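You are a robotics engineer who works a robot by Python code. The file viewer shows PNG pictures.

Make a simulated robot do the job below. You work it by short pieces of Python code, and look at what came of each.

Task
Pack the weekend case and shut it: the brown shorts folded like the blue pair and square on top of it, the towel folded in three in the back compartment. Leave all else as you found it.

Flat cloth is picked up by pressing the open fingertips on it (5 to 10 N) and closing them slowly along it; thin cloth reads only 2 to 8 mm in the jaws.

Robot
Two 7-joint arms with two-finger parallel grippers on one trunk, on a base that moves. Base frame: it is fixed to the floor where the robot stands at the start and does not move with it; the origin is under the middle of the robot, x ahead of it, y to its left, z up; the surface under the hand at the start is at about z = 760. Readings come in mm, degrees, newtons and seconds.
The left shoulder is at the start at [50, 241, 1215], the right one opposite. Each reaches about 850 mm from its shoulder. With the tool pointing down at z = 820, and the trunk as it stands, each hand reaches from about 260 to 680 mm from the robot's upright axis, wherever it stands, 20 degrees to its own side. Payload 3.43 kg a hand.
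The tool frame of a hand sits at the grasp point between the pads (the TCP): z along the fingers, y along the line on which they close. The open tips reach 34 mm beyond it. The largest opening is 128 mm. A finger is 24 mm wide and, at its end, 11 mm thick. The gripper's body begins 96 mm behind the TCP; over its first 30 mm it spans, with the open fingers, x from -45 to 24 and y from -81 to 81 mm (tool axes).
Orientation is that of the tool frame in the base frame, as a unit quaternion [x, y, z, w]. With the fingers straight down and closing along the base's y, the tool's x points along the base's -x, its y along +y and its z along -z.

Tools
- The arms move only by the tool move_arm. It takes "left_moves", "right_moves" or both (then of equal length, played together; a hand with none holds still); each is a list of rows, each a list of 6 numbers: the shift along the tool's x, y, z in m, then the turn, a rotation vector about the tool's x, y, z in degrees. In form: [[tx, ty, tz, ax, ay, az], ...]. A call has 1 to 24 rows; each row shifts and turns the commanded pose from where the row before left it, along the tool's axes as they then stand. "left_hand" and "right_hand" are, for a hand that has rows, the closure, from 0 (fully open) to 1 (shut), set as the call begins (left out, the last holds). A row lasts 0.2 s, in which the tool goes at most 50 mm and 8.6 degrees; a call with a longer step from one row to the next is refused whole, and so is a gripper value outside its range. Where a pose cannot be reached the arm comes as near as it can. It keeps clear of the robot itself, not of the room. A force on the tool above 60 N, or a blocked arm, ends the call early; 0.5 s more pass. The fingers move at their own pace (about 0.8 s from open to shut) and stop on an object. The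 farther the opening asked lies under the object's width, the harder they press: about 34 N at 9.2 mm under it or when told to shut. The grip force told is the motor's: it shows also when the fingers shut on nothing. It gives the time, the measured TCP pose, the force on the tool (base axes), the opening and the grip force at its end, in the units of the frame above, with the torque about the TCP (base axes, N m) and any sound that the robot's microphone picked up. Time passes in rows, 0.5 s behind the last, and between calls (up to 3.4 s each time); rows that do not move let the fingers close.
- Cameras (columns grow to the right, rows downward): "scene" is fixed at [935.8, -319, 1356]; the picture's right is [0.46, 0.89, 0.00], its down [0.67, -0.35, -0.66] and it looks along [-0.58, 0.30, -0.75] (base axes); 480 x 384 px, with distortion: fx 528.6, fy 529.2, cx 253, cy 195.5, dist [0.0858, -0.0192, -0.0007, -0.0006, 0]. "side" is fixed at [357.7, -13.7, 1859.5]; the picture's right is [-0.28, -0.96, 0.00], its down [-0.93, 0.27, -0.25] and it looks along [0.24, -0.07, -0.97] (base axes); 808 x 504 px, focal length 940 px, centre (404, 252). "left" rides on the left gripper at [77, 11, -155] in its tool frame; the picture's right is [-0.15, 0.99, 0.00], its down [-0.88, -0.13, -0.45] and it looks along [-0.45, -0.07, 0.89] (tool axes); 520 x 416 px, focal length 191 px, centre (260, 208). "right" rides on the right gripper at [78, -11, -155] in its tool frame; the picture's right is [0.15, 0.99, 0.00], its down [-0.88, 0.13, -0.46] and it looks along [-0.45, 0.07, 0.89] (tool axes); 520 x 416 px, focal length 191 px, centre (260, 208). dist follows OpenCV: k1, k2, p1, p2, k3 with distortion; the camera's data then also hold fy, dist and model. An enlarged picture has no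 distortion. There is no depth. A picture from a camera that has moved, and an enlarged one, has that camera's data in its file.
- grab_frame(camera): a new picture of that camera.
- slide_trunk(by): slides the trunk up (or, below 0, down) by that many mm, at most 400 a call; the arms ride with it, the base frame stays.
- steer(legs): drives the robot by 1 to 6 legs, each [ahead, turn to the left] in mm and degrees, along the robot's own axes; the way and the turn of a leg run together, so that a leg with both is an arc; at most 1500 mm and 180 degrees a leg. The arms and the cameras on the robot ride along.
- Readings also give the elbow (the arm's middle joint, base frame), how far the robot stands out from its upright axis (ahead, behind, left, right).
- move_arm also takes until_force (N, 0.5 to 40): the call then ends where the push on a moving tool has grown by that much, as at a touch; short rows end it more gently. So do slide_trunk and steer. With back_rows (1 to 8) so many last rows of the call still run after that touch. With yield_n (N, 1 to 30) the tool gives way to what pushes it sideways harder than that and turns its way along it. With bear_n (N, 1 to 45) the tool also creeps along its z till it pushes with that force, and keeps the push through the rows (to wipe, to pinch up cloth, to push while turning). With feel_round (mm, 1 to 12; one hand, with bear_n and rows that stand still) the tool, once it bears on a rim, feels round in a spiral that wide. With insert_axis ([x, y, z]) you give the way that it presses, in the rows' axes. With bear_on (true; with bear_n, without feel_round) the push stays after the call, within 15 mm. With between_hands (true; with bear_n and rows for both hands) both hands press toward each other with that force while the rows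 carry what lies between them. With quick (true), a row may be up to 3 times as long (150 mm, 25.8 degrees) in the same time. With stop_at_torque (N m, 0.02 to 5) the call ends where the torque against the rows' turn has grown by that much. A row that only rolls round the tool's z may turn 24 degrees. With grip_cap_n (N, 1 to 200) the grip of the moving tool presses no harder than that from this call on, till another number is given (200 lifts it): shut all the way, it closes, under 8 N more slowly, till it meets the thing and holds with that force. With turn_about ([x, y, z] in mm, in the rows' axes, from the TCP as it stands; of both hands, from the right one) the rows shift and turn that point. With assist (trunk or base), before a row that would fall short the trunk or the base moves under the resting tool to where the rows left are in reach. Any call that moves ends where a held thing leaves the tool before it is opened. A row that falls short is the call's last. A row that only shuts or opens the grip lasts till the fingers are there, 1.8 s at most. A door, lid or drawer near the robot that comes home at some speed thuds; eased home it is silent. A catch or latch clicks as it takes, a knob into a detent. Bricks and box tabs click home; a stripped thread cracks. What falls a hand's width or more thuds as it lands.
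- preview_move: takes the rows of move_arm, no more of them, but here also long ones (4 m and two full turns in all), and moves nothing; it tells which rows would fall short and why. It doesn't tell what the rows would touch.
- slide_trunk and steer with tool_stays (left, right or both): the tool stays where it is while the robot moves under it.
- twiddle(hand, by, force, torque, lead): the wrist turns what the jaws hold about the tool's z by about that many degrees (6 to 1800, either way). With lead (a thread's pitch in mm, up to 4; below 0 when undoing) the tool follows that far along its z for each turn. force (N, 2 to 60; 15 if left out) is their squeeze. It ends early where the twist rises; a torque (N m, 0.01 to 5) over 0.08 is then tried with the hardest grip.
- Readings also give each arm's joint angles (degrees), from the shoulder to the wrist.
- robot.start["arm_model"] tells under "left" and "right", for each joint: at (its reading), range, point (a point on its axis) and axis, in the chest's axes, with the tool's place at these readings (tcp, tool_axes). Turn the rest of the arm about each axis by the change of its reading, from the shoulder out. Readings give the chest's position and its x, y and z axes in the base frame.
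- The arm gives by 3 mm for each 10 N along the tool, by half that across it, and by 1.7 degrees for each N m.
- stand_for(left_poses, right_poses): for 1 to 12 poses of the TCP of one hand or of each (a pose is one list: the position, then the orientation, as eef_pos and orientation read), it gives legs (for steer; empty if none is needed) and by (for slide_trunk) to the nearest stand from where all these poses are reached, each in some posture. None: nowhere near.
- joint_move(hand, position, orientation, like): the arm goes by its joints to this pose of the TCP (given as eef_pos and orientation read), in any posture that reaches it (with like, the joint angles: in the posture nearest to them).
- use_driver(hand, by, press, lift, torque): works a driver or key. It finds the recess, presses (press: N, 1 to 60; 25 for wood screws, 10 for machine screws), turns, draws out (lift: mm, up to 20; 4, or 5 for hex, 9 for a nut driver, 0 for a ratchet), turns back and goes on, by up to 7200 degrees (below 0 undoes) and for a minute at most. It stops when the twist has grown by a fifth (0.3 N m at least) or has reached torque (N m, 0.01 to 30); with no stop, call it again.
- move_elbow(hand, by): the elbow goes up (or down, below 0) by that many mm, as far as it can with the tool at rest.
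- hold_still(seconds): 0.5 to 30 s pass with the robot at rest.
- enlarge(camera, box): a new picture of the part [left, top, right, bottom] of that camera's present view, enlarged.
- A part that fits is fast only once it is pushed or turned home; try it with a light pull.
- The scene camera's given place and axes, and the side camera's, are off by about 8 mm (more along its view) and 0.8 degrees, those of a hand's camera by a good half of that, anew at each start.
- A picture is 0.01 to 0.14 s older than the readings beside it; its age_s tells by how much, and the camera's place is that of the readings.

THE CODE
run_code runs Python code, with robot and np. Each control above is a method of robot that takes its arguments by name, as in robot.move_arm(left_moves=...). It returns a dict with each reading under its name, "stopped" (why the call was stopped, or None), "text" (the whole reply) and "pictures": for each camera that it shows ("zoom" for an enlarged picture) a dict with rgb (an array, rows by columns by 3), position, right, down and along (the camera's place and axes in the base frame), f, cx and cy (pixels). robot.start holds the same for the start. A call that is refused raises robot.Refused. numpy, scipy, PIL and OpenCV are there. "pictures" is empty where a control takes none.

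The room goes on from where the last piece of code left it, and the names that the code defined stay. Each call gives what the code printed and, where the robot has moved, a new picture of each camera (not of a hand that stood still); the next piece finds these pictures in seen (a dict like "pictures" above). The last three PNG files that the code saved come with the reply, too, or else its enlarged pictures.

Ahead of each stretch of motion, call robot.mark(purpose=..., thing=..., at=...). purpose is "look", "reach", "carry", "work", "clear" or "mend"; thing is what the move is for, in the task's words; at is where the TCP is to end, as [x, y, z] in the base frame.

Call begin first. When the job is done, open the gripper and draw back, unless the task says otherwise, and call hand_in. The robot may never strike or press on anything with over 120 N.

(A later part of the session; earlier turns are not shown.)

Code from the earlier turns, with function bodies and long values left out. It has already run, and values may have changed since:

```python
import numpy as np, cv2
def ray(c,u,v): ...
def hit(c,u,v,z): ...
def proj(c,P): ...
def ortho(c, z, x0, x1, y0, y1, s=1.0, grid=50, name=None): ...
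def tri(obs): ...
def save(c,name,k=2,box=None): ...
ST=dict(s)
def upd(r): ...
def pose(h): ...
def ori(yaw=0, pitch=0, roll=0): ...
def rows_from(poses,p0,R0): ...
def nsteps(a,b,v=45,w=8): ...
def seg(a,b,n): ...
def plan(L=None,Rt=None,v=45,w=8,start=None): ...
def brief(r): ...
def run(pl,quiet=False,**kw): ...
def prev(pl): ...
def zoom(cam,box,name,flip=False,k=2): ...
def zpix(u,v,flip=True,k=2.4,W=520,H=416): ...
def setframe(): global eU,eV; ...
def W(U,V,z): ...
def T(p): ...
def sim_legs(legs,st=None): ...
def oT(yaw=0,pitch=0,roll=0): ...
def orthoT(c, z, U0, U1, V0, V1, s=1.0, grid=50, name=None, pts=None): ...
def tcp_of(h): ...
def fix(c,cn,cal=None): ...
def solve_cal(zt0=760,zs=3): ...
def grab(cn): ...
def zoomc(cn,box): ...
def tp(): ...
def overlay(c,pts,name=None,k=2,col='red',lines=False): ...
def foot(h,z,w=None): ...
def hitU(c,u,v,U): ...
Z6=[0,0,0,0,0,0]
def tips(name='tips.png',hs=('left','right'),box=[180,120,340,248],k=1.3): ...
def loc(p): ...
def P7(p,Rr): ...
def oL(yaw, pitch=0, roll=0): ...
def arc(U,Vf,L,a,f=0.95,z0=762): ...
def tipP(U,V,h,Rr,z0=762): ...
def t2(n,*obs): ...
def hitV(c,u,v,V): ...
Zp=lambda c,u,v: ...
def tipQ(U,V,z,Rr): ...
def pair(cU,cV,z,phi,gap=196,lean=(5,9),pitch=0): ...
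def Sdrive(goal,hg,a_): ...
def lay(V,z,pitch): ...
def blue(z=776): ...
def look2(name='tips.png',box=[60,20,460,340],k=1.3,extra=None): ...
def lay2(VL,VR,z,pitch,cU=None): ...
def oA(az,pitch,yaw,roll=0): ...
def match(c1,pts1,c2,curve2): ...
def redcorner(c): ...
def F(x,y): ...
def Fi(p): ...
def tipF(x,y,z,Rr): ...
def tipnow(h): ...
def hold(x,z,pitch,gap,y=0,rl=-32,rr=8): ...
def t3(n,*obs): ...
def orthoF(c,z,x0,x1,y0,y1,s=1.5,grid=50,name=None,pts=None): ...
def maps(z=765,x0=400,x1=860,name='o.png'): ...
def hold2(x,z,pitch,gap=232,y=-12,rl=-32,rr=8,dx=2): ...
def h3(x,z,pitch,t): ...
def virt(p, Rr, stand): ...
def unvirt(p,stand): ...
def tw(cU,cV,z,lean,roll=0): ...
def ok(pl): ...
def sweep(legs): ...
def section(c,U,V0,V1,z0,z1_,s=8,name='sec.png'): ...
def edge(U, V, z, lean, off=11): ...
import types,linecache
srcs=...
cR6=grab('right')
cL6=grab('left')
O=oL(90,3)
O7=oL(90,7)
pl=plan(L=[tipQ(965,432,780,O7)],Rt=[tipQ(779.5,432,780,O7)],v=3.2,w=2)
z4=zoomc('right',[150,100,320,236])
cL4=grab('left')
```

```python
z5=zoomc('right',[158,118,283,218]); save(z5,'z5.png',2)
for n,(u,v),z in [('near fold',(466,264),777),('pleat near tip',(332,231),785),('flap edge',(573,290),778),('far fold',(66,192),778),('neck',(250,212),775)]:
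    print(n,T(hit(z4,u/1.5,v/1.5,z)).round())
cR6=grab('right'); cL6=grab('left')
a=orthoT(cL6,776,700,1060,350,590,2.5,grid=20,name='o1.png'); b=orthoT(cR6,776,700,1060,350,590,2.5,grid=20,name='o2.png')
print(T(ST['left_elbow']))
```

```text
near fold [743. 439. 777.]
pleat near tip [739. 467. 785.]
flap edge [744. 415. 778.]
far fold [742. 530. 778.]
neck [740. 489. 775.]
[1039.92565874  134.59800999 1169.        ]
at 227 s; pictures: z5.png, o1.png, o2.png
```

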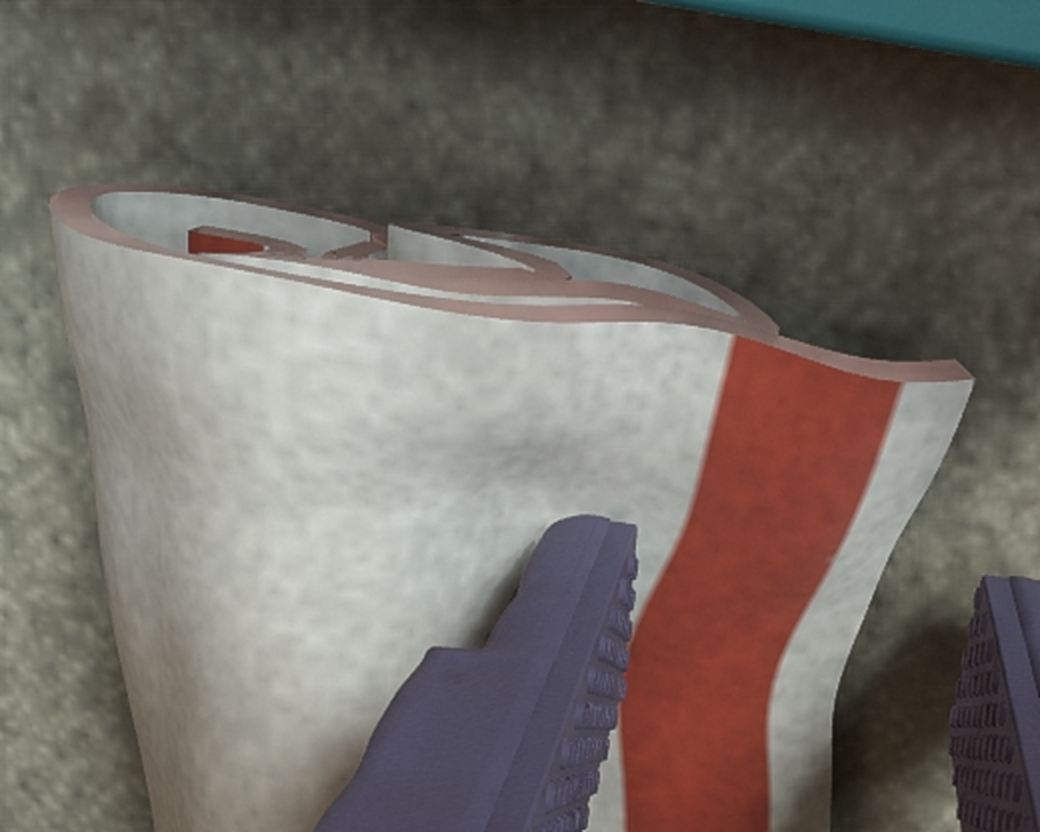

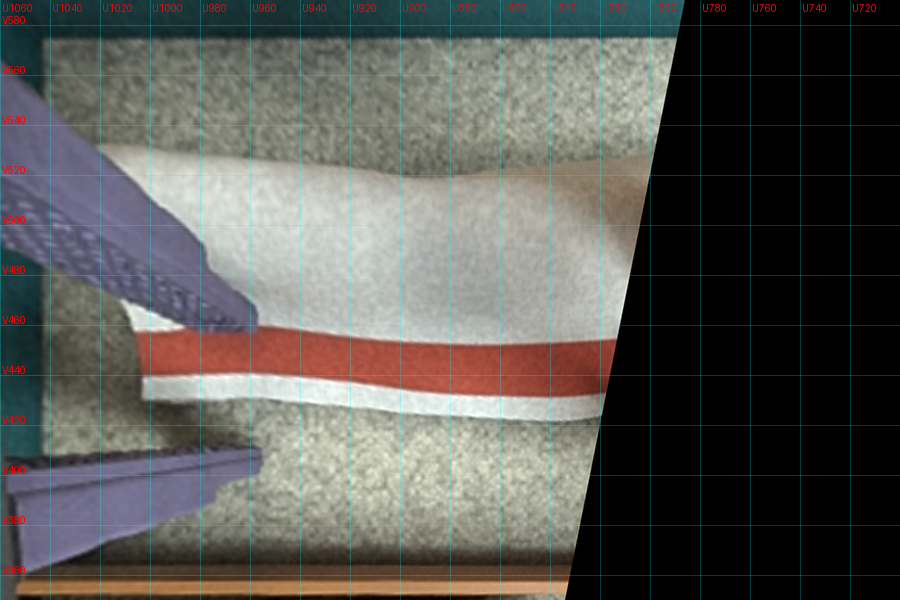

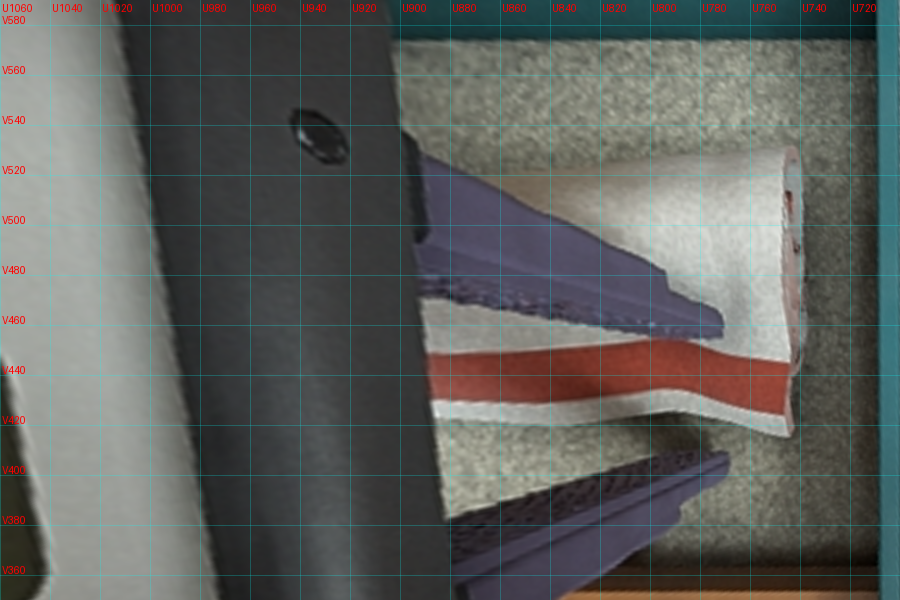

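```python
robot.mark(purpose='mend',thing='towel',at=W(872,438,807).round().tolist())
O7=oL(90,7)
L=[tipQ(965,428,803,O7),tipQ(965,436,800,O7),tipQ(965,443,776,O7)]
Rt=[tipQ(779.5,428,803,O7),tipQ(779.5,434,800,O7),tipQ(779.5,440,776,O7)]
pl=plan(L=L,Rt=Rt,v=[24,12,7]); print(ok(pl)[0])
r=run(pl,quiet=True,left_hand=1-50/128,right_hand=1-50/128); tp()
r=upd(robot.move_arm(left_moves=[Z6]*5,right_moves=[Z6]*5,bear_n=8)); brief(r)
for h in('left','right'): print(h,T(tipnow(h)).round(1))
z4=zoomc('right',[150,100,320,236]); save(z4,'z4.png',1.8); cL4=grab('left'); save(cL4,'l.png',2)
```

```text
True
left UVz [963.6 438.6 813.6] F [-1.0, 6.1, 8.8] w 49.9
right UVz [779.9 435.5 812.7] F [0.4, 1.2, 4.9] w 50.3
base UV [ 695. -169.] rel heading 9.3
t=229.5 stopped=None
left: p=[1388.3, -249.7, 814.2] q=[0.05, 0.997, -0.066, -0.002] F=[-2.1, 4.8, 8.0] w=49.9 g=0.0 el=[1480.0, 43.0, 1162.0] j=[81.7, 9.6, -117.2, 37.5, -74.1, 59.2, -71.9]
right: p=[1206.0, -228.4, 811.4] q=[0.049, 0.997, -0.067, -0.005] F=[0.7, 1.3, 7.1] w=49.9 g=0.1 el=[1038.0, 41.0, 1102.0] j=[66.4, -10.6, -66.9, 27.0, 49.9, -75.7, -44.4]
base=[1182.1, 382.2, -86.5] chest=[1183.6, 381.8, 1215.5] out=[700.0, 280.0, 350.0, 300.0]
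left joints allow a turn about the tool's z of: [100.0, -250.0]
right joints allow a turn about the tool's z of: [220.0, -130.0]
left [963.6 443.  780.5]
right [779.9 440.4 777.7]
at 230 s; pictures: scene, right, left, side, z4.png, l.png
```

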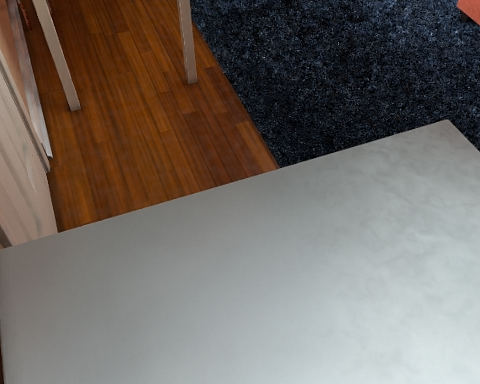

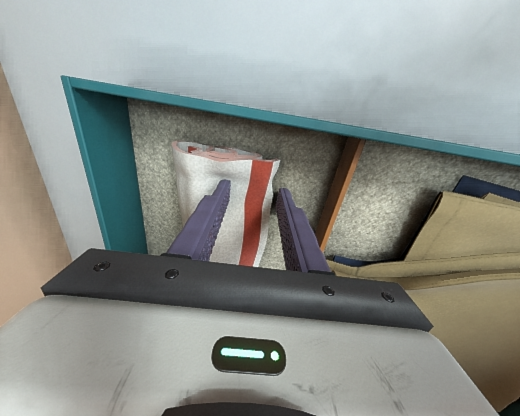

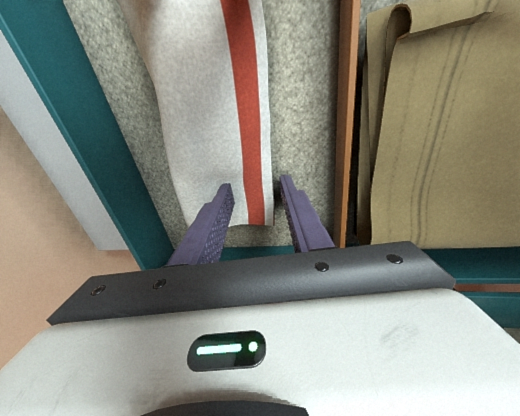

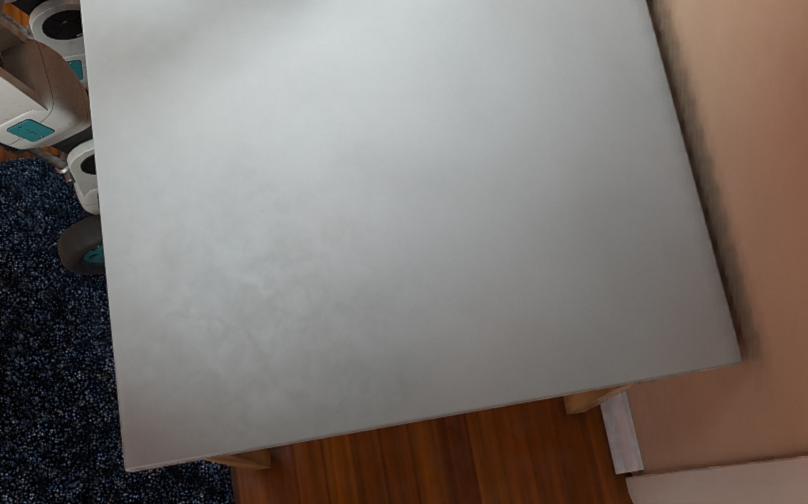

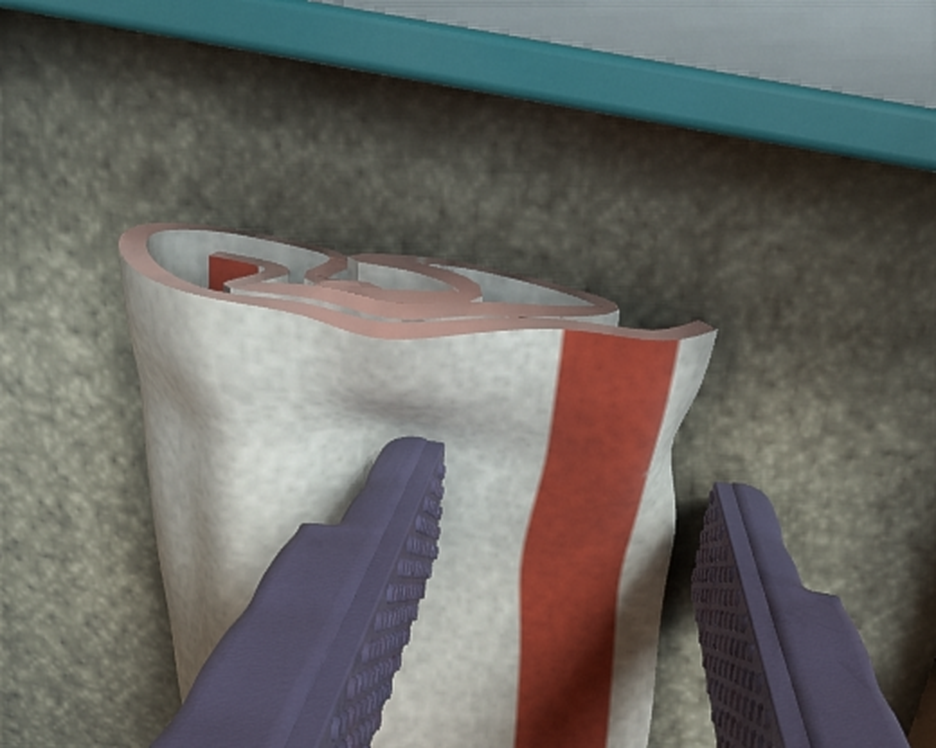

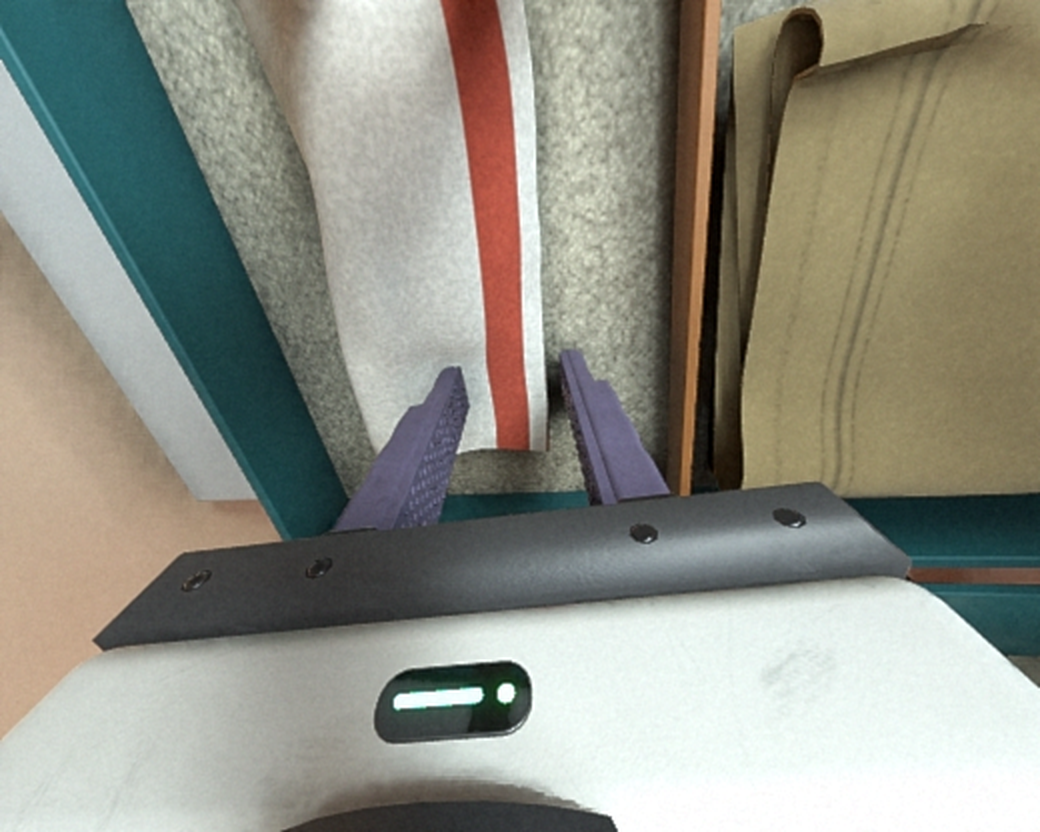

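```python
for n,(u,v),z in [('near fold',(618,315),777),('pleat near tip',(482,298),785),('flap edge',(716,326),775),('far fold',(120,240),778),('neck',(350,262),775)]:
    print(n,T(hit(z4,u/1.8,v/1.8,z)).round())
def ft(U,V,z,lean,off):
    # fingertip point 'off' mm to the far side (+) of the jaws' middle is at (U,V,z)
    l=np.radians(lean); return tipQ(U,V-off*np.cos(l),z-off*np.sin(l),oL(90,lean))
def ftnow(h,off):
    p,Rr=pose(h); y=Rr.apply([0,1,0]); y=y*np.sign(y[:2]@eV); return T(tipnow(h)+y*off)
fl,fr=ftnow('left',30),ftnow('right',30); print(fl,fr)
robot.mark(purpose='mend',thing='towel',at=W(872,406,815).round().tolist())
pl=plan(L=[ft(964,fl[1]-35,fl[2]-0.5,0,30)],Rt=[ft(780,fr[1]-34,fr[2]-0.5,0,30)],v=3.5,w=2); print(ok(pl)[0],len(pl['left_moves']))
r=run(pl,bear_n=9); print(ftnow('left',30),ftnow('right',30),T(ST['left_elbow']))
z4=zoomc('right',[140,95,320,239]); save(z4,'z4.png',1.8); cL4=grab('left'); save(cL4,'l.png',2)
```

```text
near fold [740. 437. 777.]
pleat near tip [740. 460. 785.]
flap edge [739. 419. 775.]
far fold [743. 530. 778.]
neck [740. 487. 775.]
[963.67136314 472.78813453 784.44690944] [780.02846861 470.08820543 781.72559515]
True 9
t=231.8 stopped=None
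left: p=[1392.5, -223.5, 809.3] q=[0.048, 0.999, -0.004, 0.001] F=[-1.0, -4.0, 7.3] w=51.1 g=1.8 el=[1477.0, 43.0, 1158.0] j=[80.9, 9.0, -116.6, 35.7, -72.1, 66.2, -73.9]
right: p=[1209.4, -202.6, 807.5] q=[0.05, 0.999, -0.006, 0.001] F=[0.0, -4.8, 7.8] w=50.7 g=1.4 el=[1042.0, 43.0, 1103.0] j=[66.3, -11.5, -64.3, 25.0, 52.8, -80.2, -46.7]
base=[1182.1, 382.2, -86.5] chest=[1183.7, 380.8, 1215.5] out=[680.0, 280.0, 340.0, 300.0]
left joints allow a turn about the tool's z of: [90.0, -250.0]
right joints allow a turn about the tool's z of: [220.0, -120.0]
[965.32227803 442.34836335 775.53795938] [780.93395    440.19388014 773.85896288] [1022.21991858  138.40678475 1158.        ]
at 232 s; pictures: scene, right, left, side, z4.png, l.png
```

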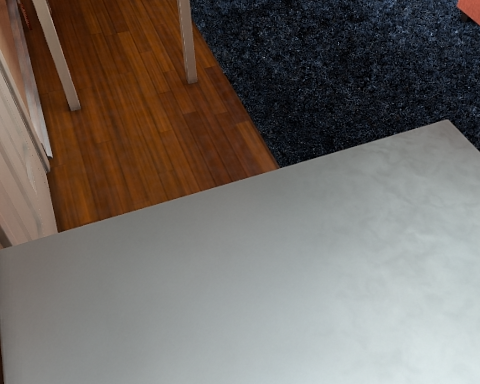

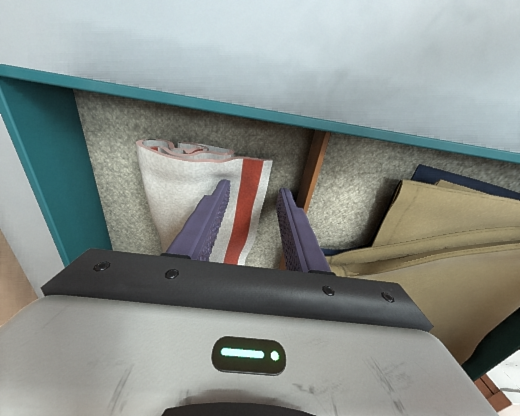

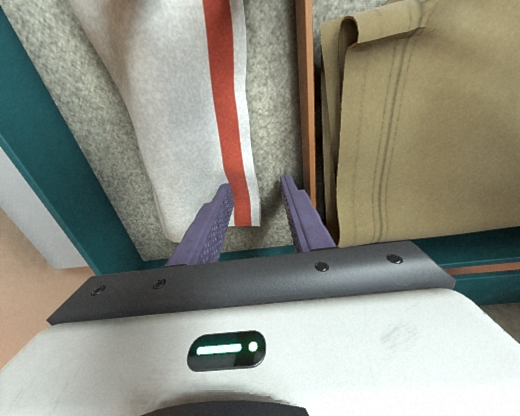

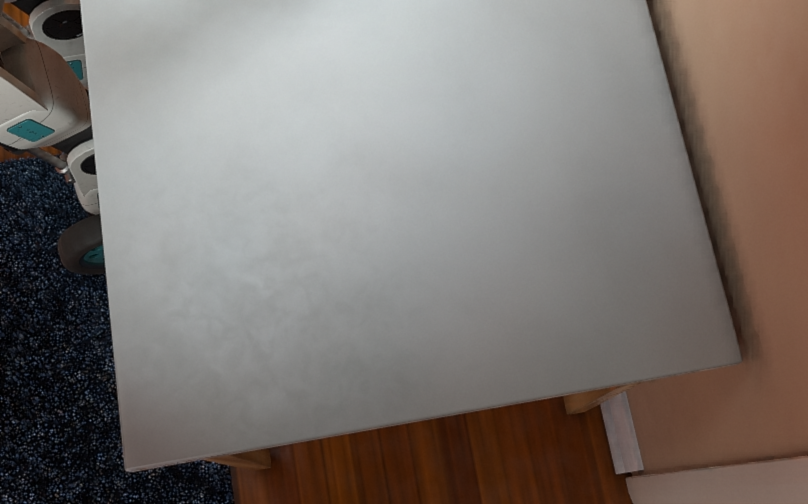

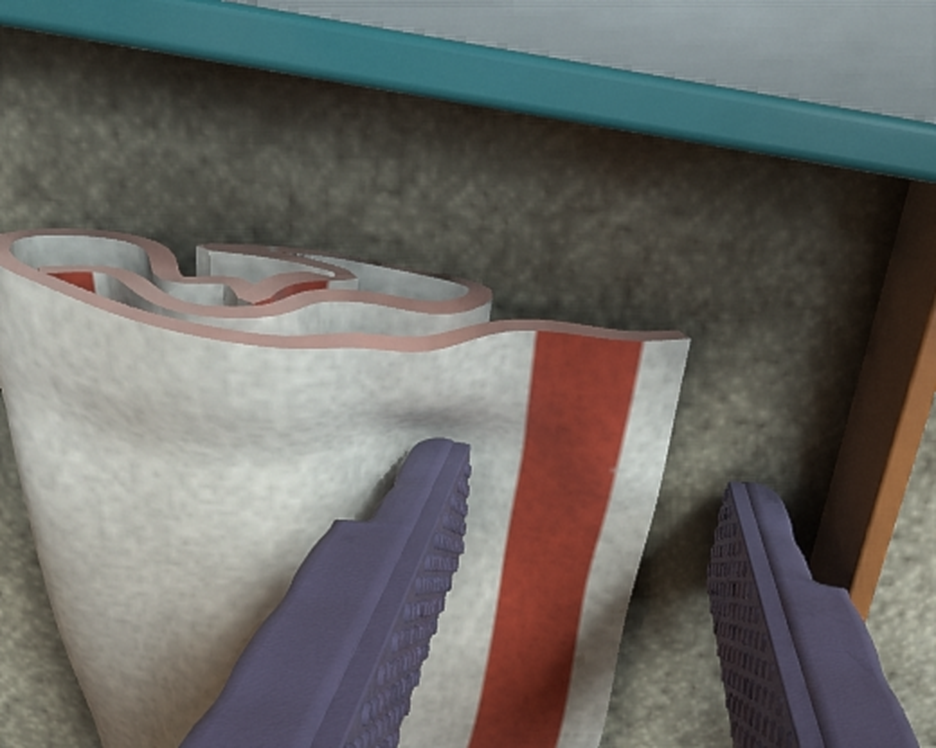

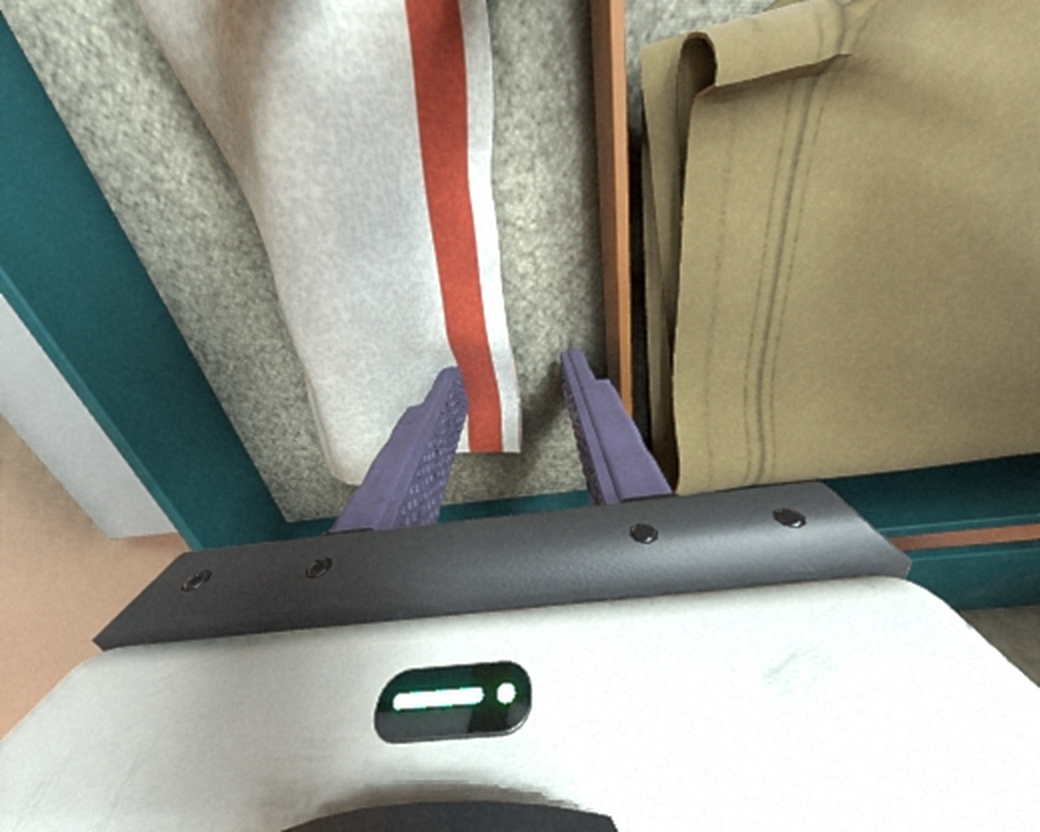

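```python
for n,(u,v),z in [('near fold',(492,292),777),('pleat near tip',(357,280),785),('flap edge',(688,336),775),('far fold',(0,250),778),('neck',(195,255),775)]:
    print(n,T(hit(z4,u/1.8,v/1.8,z)).round())
robot.mark(purpose='mend',thing='towel',at=W(872,440,808).round().tolist())
pl=plan(L=[ft(965,448,777,1,30),ft(965,476,777,6.5,30)],Rt=[ft(780.5,446,776.5,1,30),ft(780.5,474,776.8,6.5,30)],v=[3,3.5],w=2); print(ok(pl),len(pl['left_moves']))
r=run(pl,until_force=20); print(ftnow('left',30),ftnow('right',30),T(ST['left_elbow']))
z4=zoomc('right',[140,95,320,239]); save(z4,'z4.png',1.8); cL4=grab('left'); save(cL4,'l.png',2)
```

```text
near fold [739. 433. 777.]
pleat near tip [739. 456. 785.]
flap edge [741. 396. 775.]
far fold [745. 521. 778.]
neck [741. 488. 775.]
(False, "right hand would fall short: row 10, 11 (row 10: the arm would meet the robot's body; short by 3.0 mm and 1.0 degrees; the last pose is in reach with the trunk moved by -50.0 mm; with assist the robot looks for a place from which the rows are in reach)") 11
t=234.3 stopped=None
left: p=[1390.0, -245.2, 806.4] q=[0.053, 0.998, -0.042, -0.003] F=[0.5, 6.9, 9.8] w=49.5 g=0.0 el=[1464.0, 43.0, 1150.0] j=[79.3, 6.8, -115.8, 30.3, -72.5, 62.8, -76.8]
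right: p=[1206.9, -221.3, 806.0] q=[0.05, 0.998, -0.033, 0.0] F=[1.1, 1.6, 4.3] w=49.9 g=0.1 el=[1065.0, 47.0, 1117.0] j=[68.0, -16.1, -59.6, 14.2, 47.6, -74.7, -51.4]
base=[1182.1, 382.2, -86.5] chest=[1183.6, 381.6, 1216.7] out=[700.0, 280.0, 330.0, 300.0]
right hand out of reach, approached as far as the arm can: row 10 (row 10: the arm would meet the robot's body; short by 3.0 mm and 1.0 degrees)
left joints allow a turn about the tool's z of: [90.0, -250.0]
right joints allow a turn about the tool's z of: [0.0, -120.0]
[964.57951476 466.67580898 775.0435149 ] [780.35658928 460.82414174 774.05092673] [1009.28646936  139.72051662 1150.        ]
at 234 s; pictures: scene, right, left, side, z4.png, l.png
```

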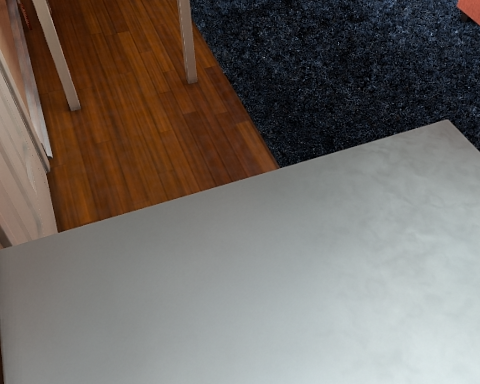

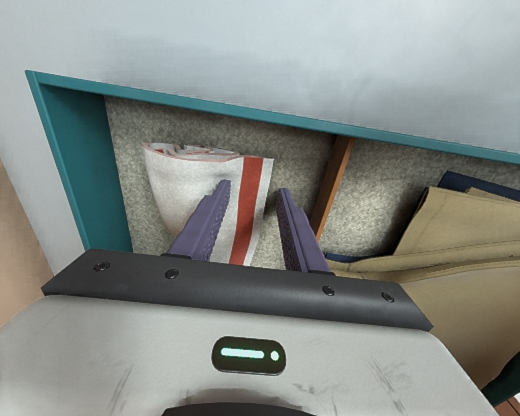

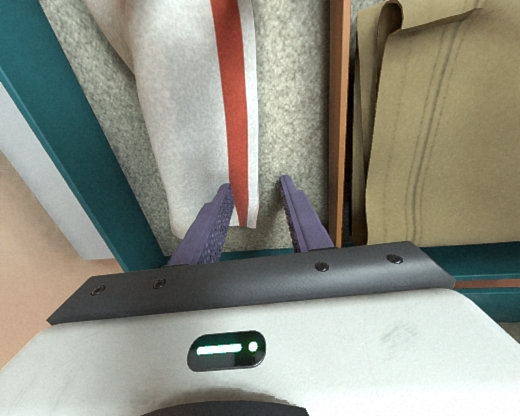

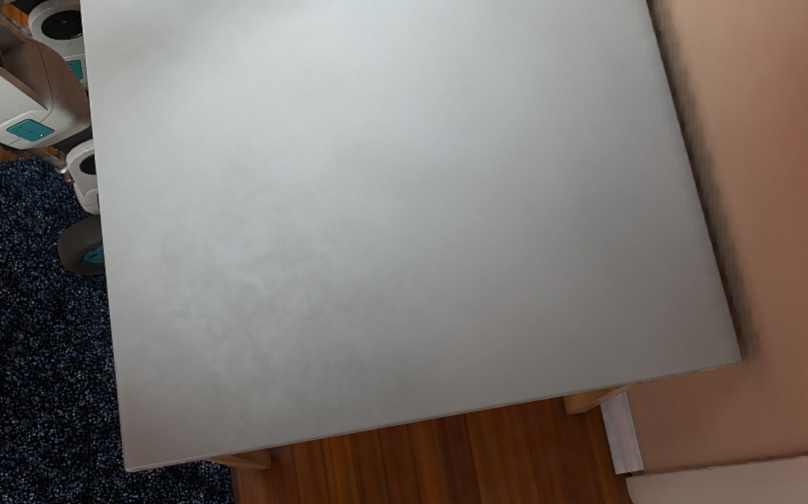

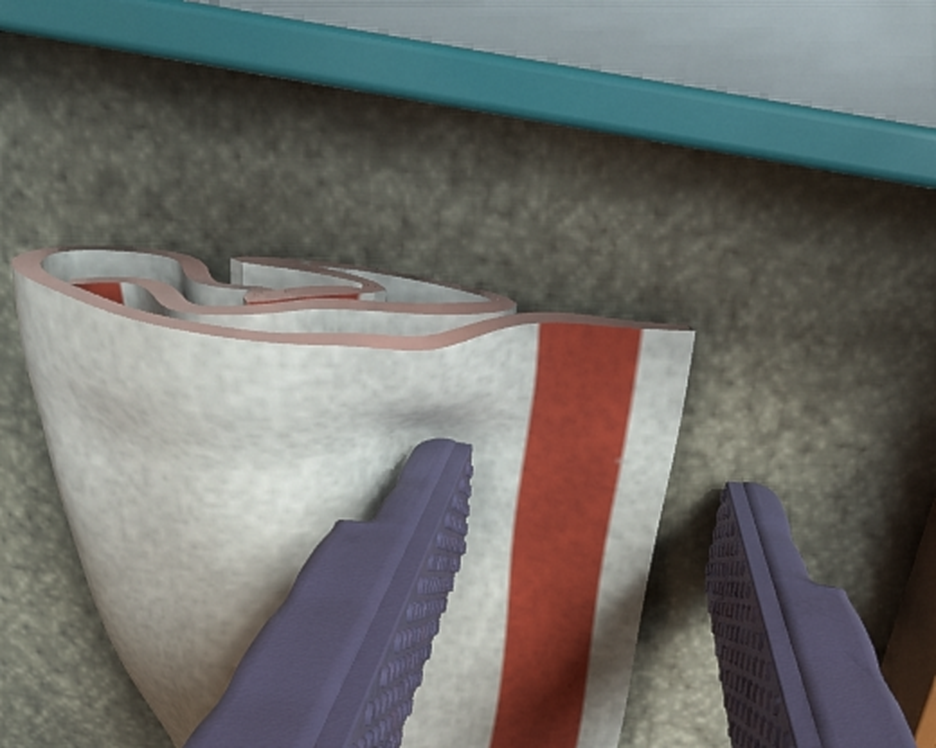

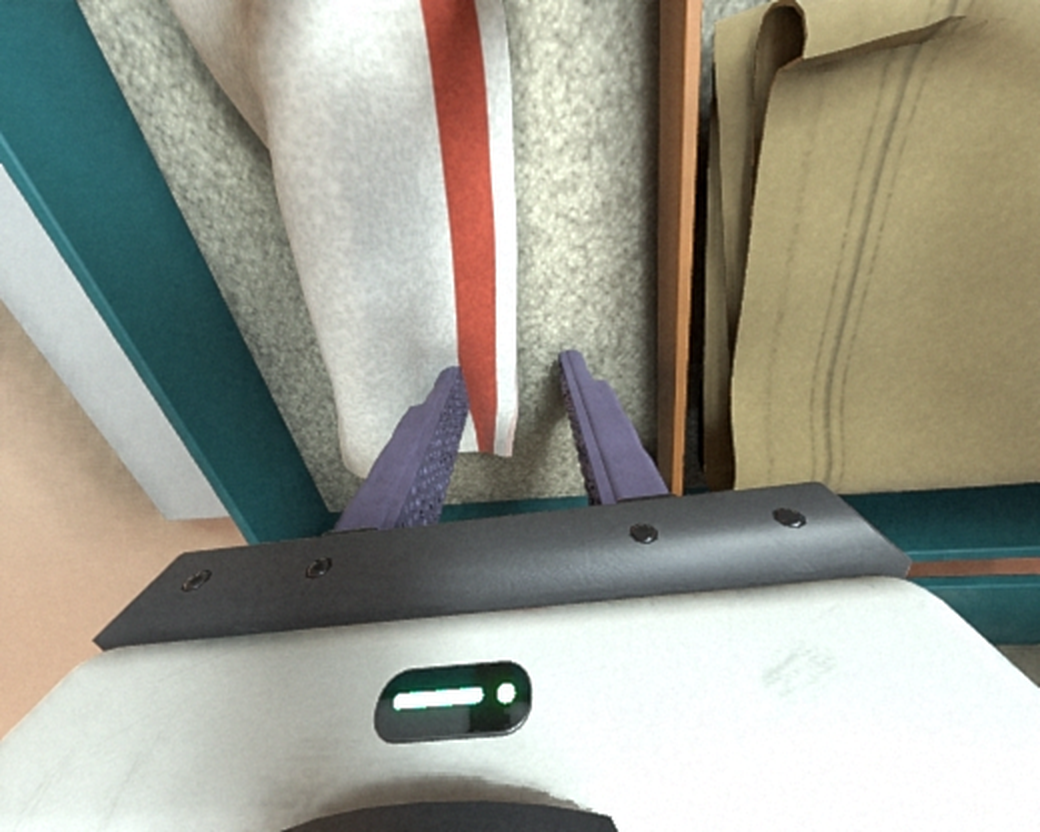

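```python
for n,(u,v),z in [('near fold',(515,303),776),('pleat near tip',(385,290),783),('flap edge',(693,330),772),('far fold',(13,265),778),('neck',(230,265),773)]:
    print(n,T(hit(z4,u/1.8,v/1.8,z)).round())
cR6=grab('right'); cL6=grab('left')
a=orthoT(cL6,774,700,1060,350,590,2.5,grid=20,name='o1.png'); b=orthoT(cR6,774,700,1060,350,590,2.5,grid=20,name='o2.png')
for w,ln in ((48,14),(48,16),(30,18),(20,20),(12,20)):
    print(w,ln,ok(plan(L=[ft(965,486,780,ln,w/2)],Rt=[ft(780,484,780,ln,w/2)]))[0])
```

```text
near fold [740. 450. 776.]
pleat near tip [740. 472. 783.]
flap edge [740. 416. 772.]
far fold [748. 543. 778.]
neck [742. 504. 773.]
48 14 True
48 16 True
30 18 True
20 20 True
12 20 True
at 234 s; pictures: scene, side, o1.png, o2.png
```

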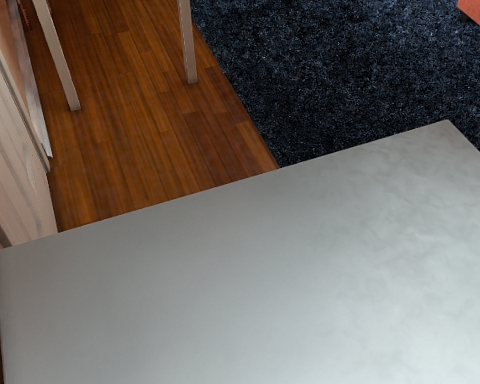

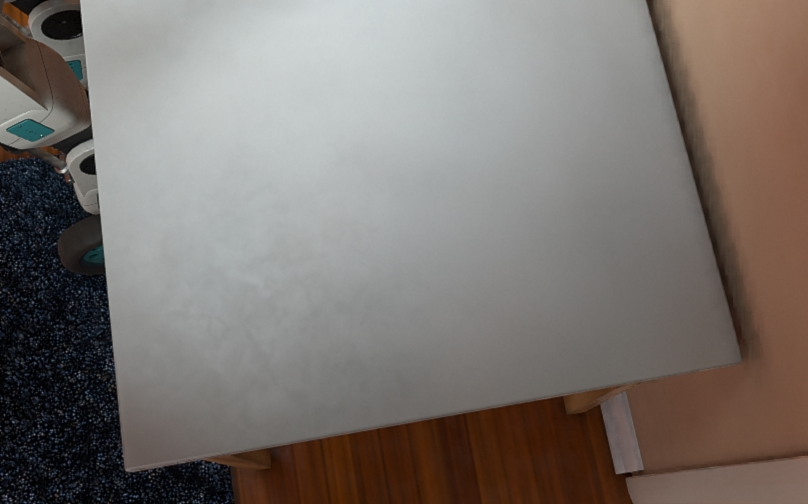

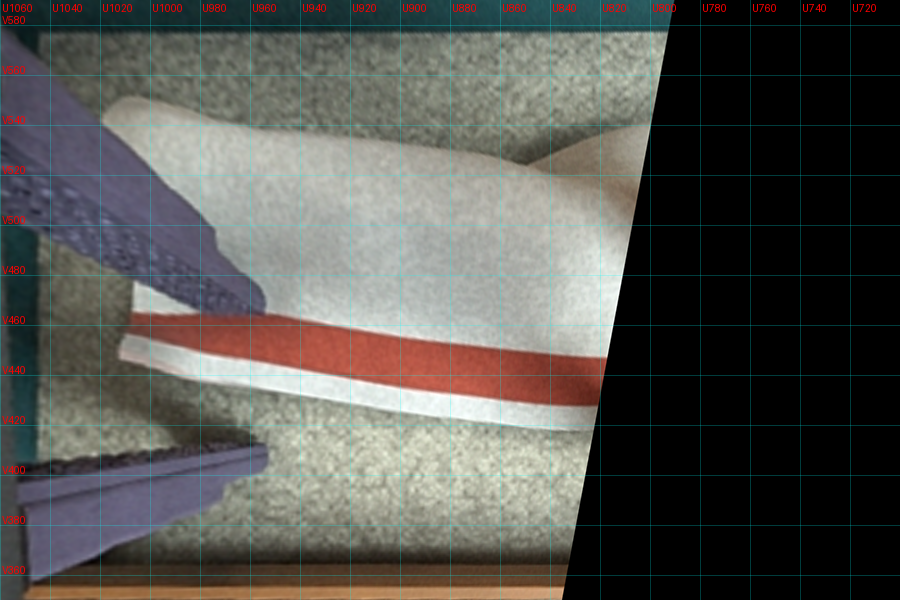

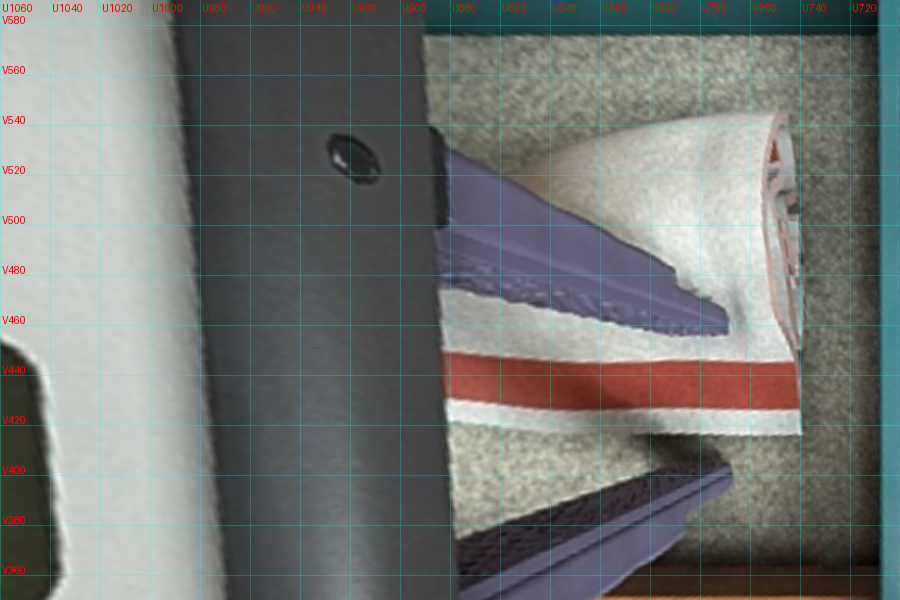

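```python
robot.mark(purpose='mend',thing='towel',at=W(872,450,808).round().tolist())
wl,wr=56,52
L=[ft(965,464,806,7,wl/2),ft(965,481,812,13,wl/2),ft(965,486,786,13,wl/2)]
Rt=[ft(780,458,806,7,wr/2),ft(780,476,812,14,wr/2),ft(780,481,786,14,wr/2)]
pl=plan(L=L,Rt=Rt,v=[20,16,8],w=4); g,t=ok(pl); print(g,t)
if g:
    r=run(pl,quiet=True,left_hand=1-wl/128,right_hand=1-wr/128); tp(); print(ftnow('left',wl/2),ftnow('right',wr/2))
    r=upd(robot.move_arm(left_moves=[Z6]*5,right_moves=[Z6]*5,bear_n=8)); brief(r)
    print('far',ftnow('left',wl/2),ftnow('right',wr/2),'near',ftnow('left',-wl/2-6),ftnow('right',-wr/2-6),T(ST['left_elbow']))
    z4=zoomc('right',[150,100,320,236]); save(z4,'z4.png',1.8); cL4=grab('left'); save(cL4,'l.png',2)
```

```text
True every row is in reach
left UVz [964.9 452.8 811.8] F [0.0, 2.2, 6.5] w 56.2
right UVz [778.9 448.3 811.9] F [0.5, -0.8, 3.5] w 52.3
base UV [ 695. -169.] rel heading 9.3
[964.72444688 487.90631719 785.18900171] [778.73457453 481.80740728 785.28974142]
t=238.0 stopped=None
left: p=[1387.9, -264.7, 811.2] q=[0.051, 0.992, -0.116, -0.009] F=[0.0, 3.3, 7.9] w=56.2 g=0.0 el=[1492.0, 45.0, 1162.0] j=[81.8, 11.8, -117.3, 41.7, -77.9, 52.3, -68.6]
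right: p=[1203.6, -241.3, 810.7] q=[0.052, 0.991, -0.121, -0.007] F=[0.8, 1.4, 7.7] w=52.3 g=0.4 el=[1020.0, 41.0, 1089.0] j=[64.4, -7.1, -68.4, 35.2, 44.7, -73.7, -38.6]
base=[1182.1, 382.2, -86.5] chest=[1183.6, 381.7, 1214.5] out=[700.0, 280.0, 360.0, 300.0]
left joints allow a turn about the tool's z of: [100.0, -240.0]
right joints allow a turn about the tool's z of: [220.0, -130.0]
far [964.43328963 488.63249448 784.58875947] [778.7891034  482.29853586 783.95702994] near [964.48023337 428.30960597 770.26580871] [778.98370612 426.00375754 769.99780135] [1036.94101661  134.90117888 1162.        ]
at 238 s; pictures: scene, right, left, side, z4.png, l.png
```

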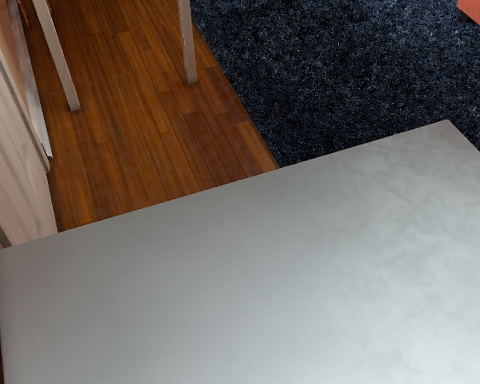

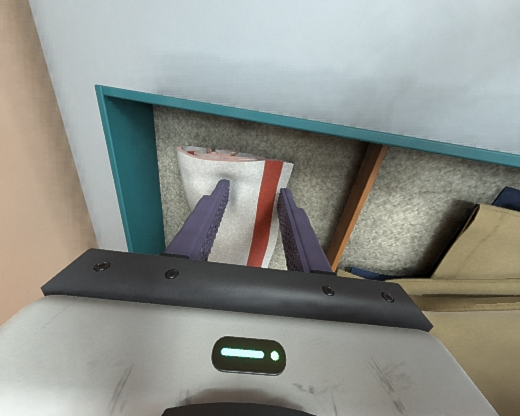

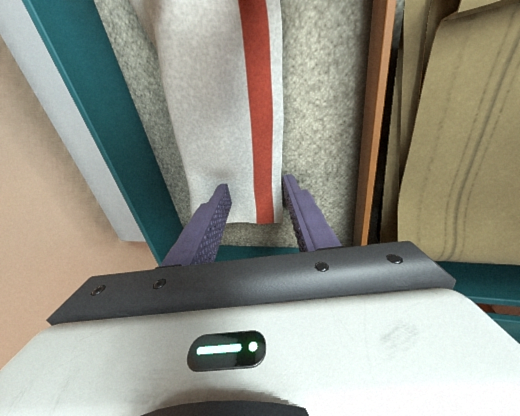

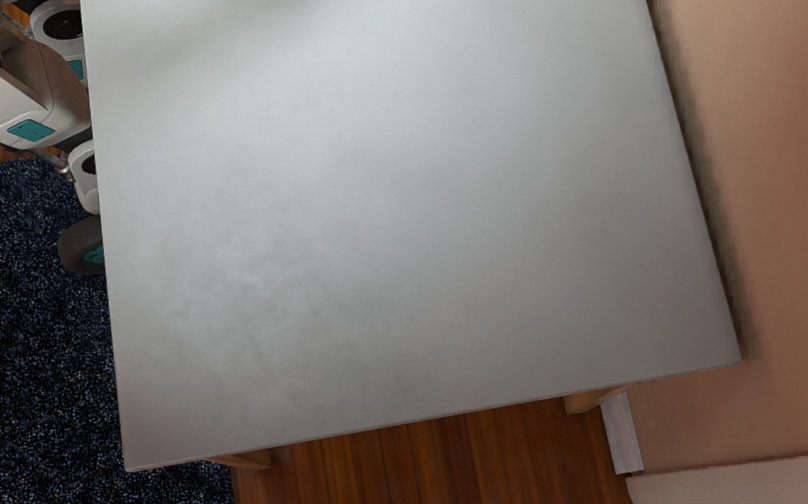

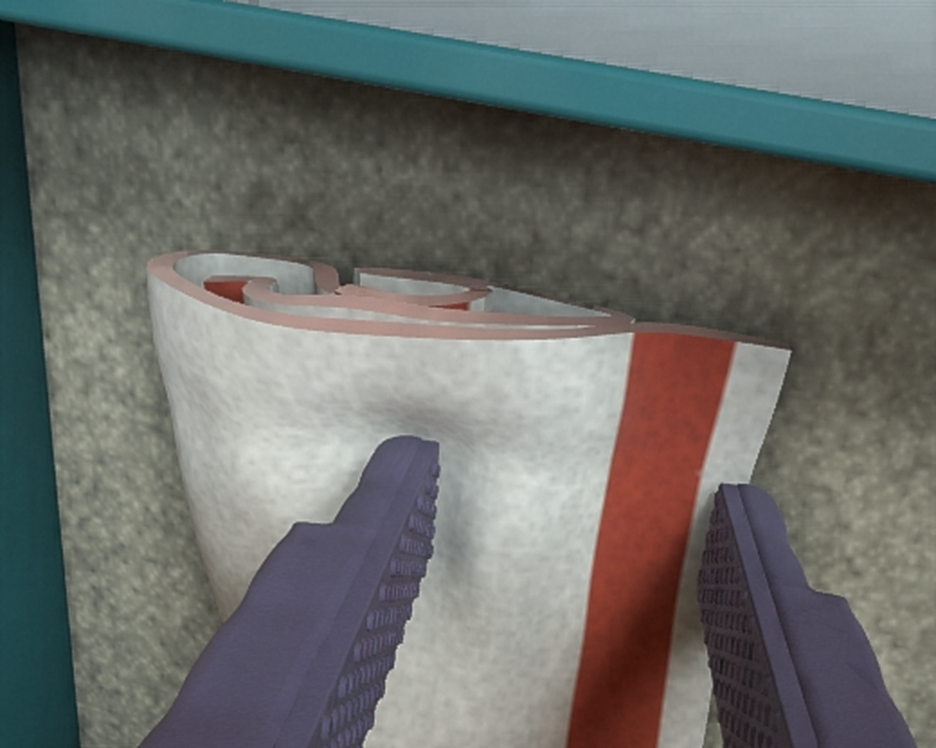

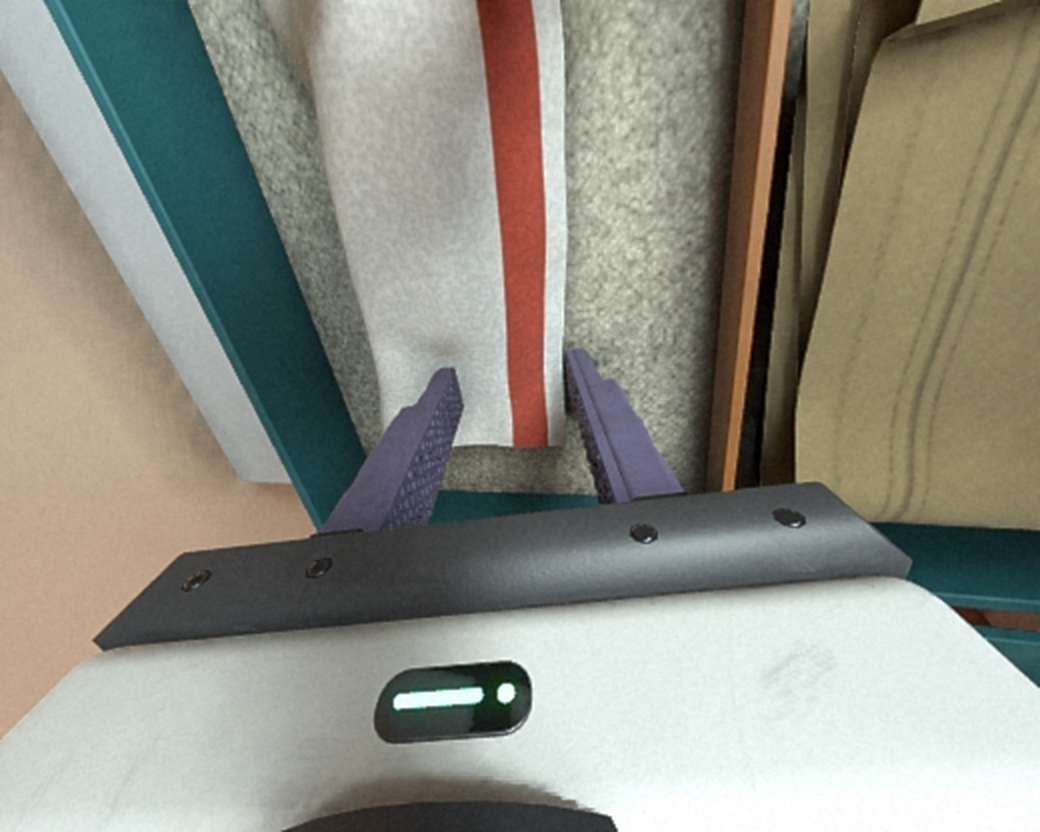

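```python
robot.mark(purpose='mend',thing='towel',at=W(872,468,814).round().tolist())
FL,FR=ftnow('left',wl/2),ftnow('right',wr/2)
for w,ln in ((40,16.5),(27,19.5)):
    pl=plan(L=[ft(*FL,ln,w/2)],Rt=[ft(*FR,ln+1,w/2)],v=3,w=1.2); g,t=ok(pl)
    if not g: print(t); break
    r=run(pl,quiet=True,left_hand=1-w/128,right_hand=1-w/128,bear_n=8,grip_cap_n=26); tp()
    print('far',ftnow('left',w/2).round(1),ftnow('right',w/2).round(1),'near',ftnow('left',-w/2-6).round(1),ftnow('right',-w/2-6).round(1),T(ST['left_elbow']).round())
z4=zoomc('right',[150,100,320,236]); save(z4,'z4.png',1.8); save(zoomc('left',[170,110,340,246]),'l.png',1.8)
```

```text
left UVz [964.4 458.3 810.9] F [-2.1, 3.3, 5.3] w 39.8
right UVz [779.7 451.4 810.2] F [1.6, 2.1, 6.6] w 39.8
base UV [ 695. -169.] rel heading 9.3
far [964.6 487.1 784. ] [779.6 480.7 783.8] near [964.5 443.  770.9] [779.5 436.9 769.9] [1044.  133. 1165.]
left UVz [964.6 464.2 811.4] F [-1.6, 4.9, 5.1] w 26.9
right UVz [779.  457.3 809.8] F [1.0, 3.5, 6.4] w 27.3
base UV [ 695. -169.] rel heading 9.3
far [964.5 488.2 783.8] [779.3 481.8 782.6] near [964.5 457.  772.9] [779.1 450.8 771.1] [1049.  131. 1166.]
at 240 s; pictures: scene, right, left, side, z4.png, l.png
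```

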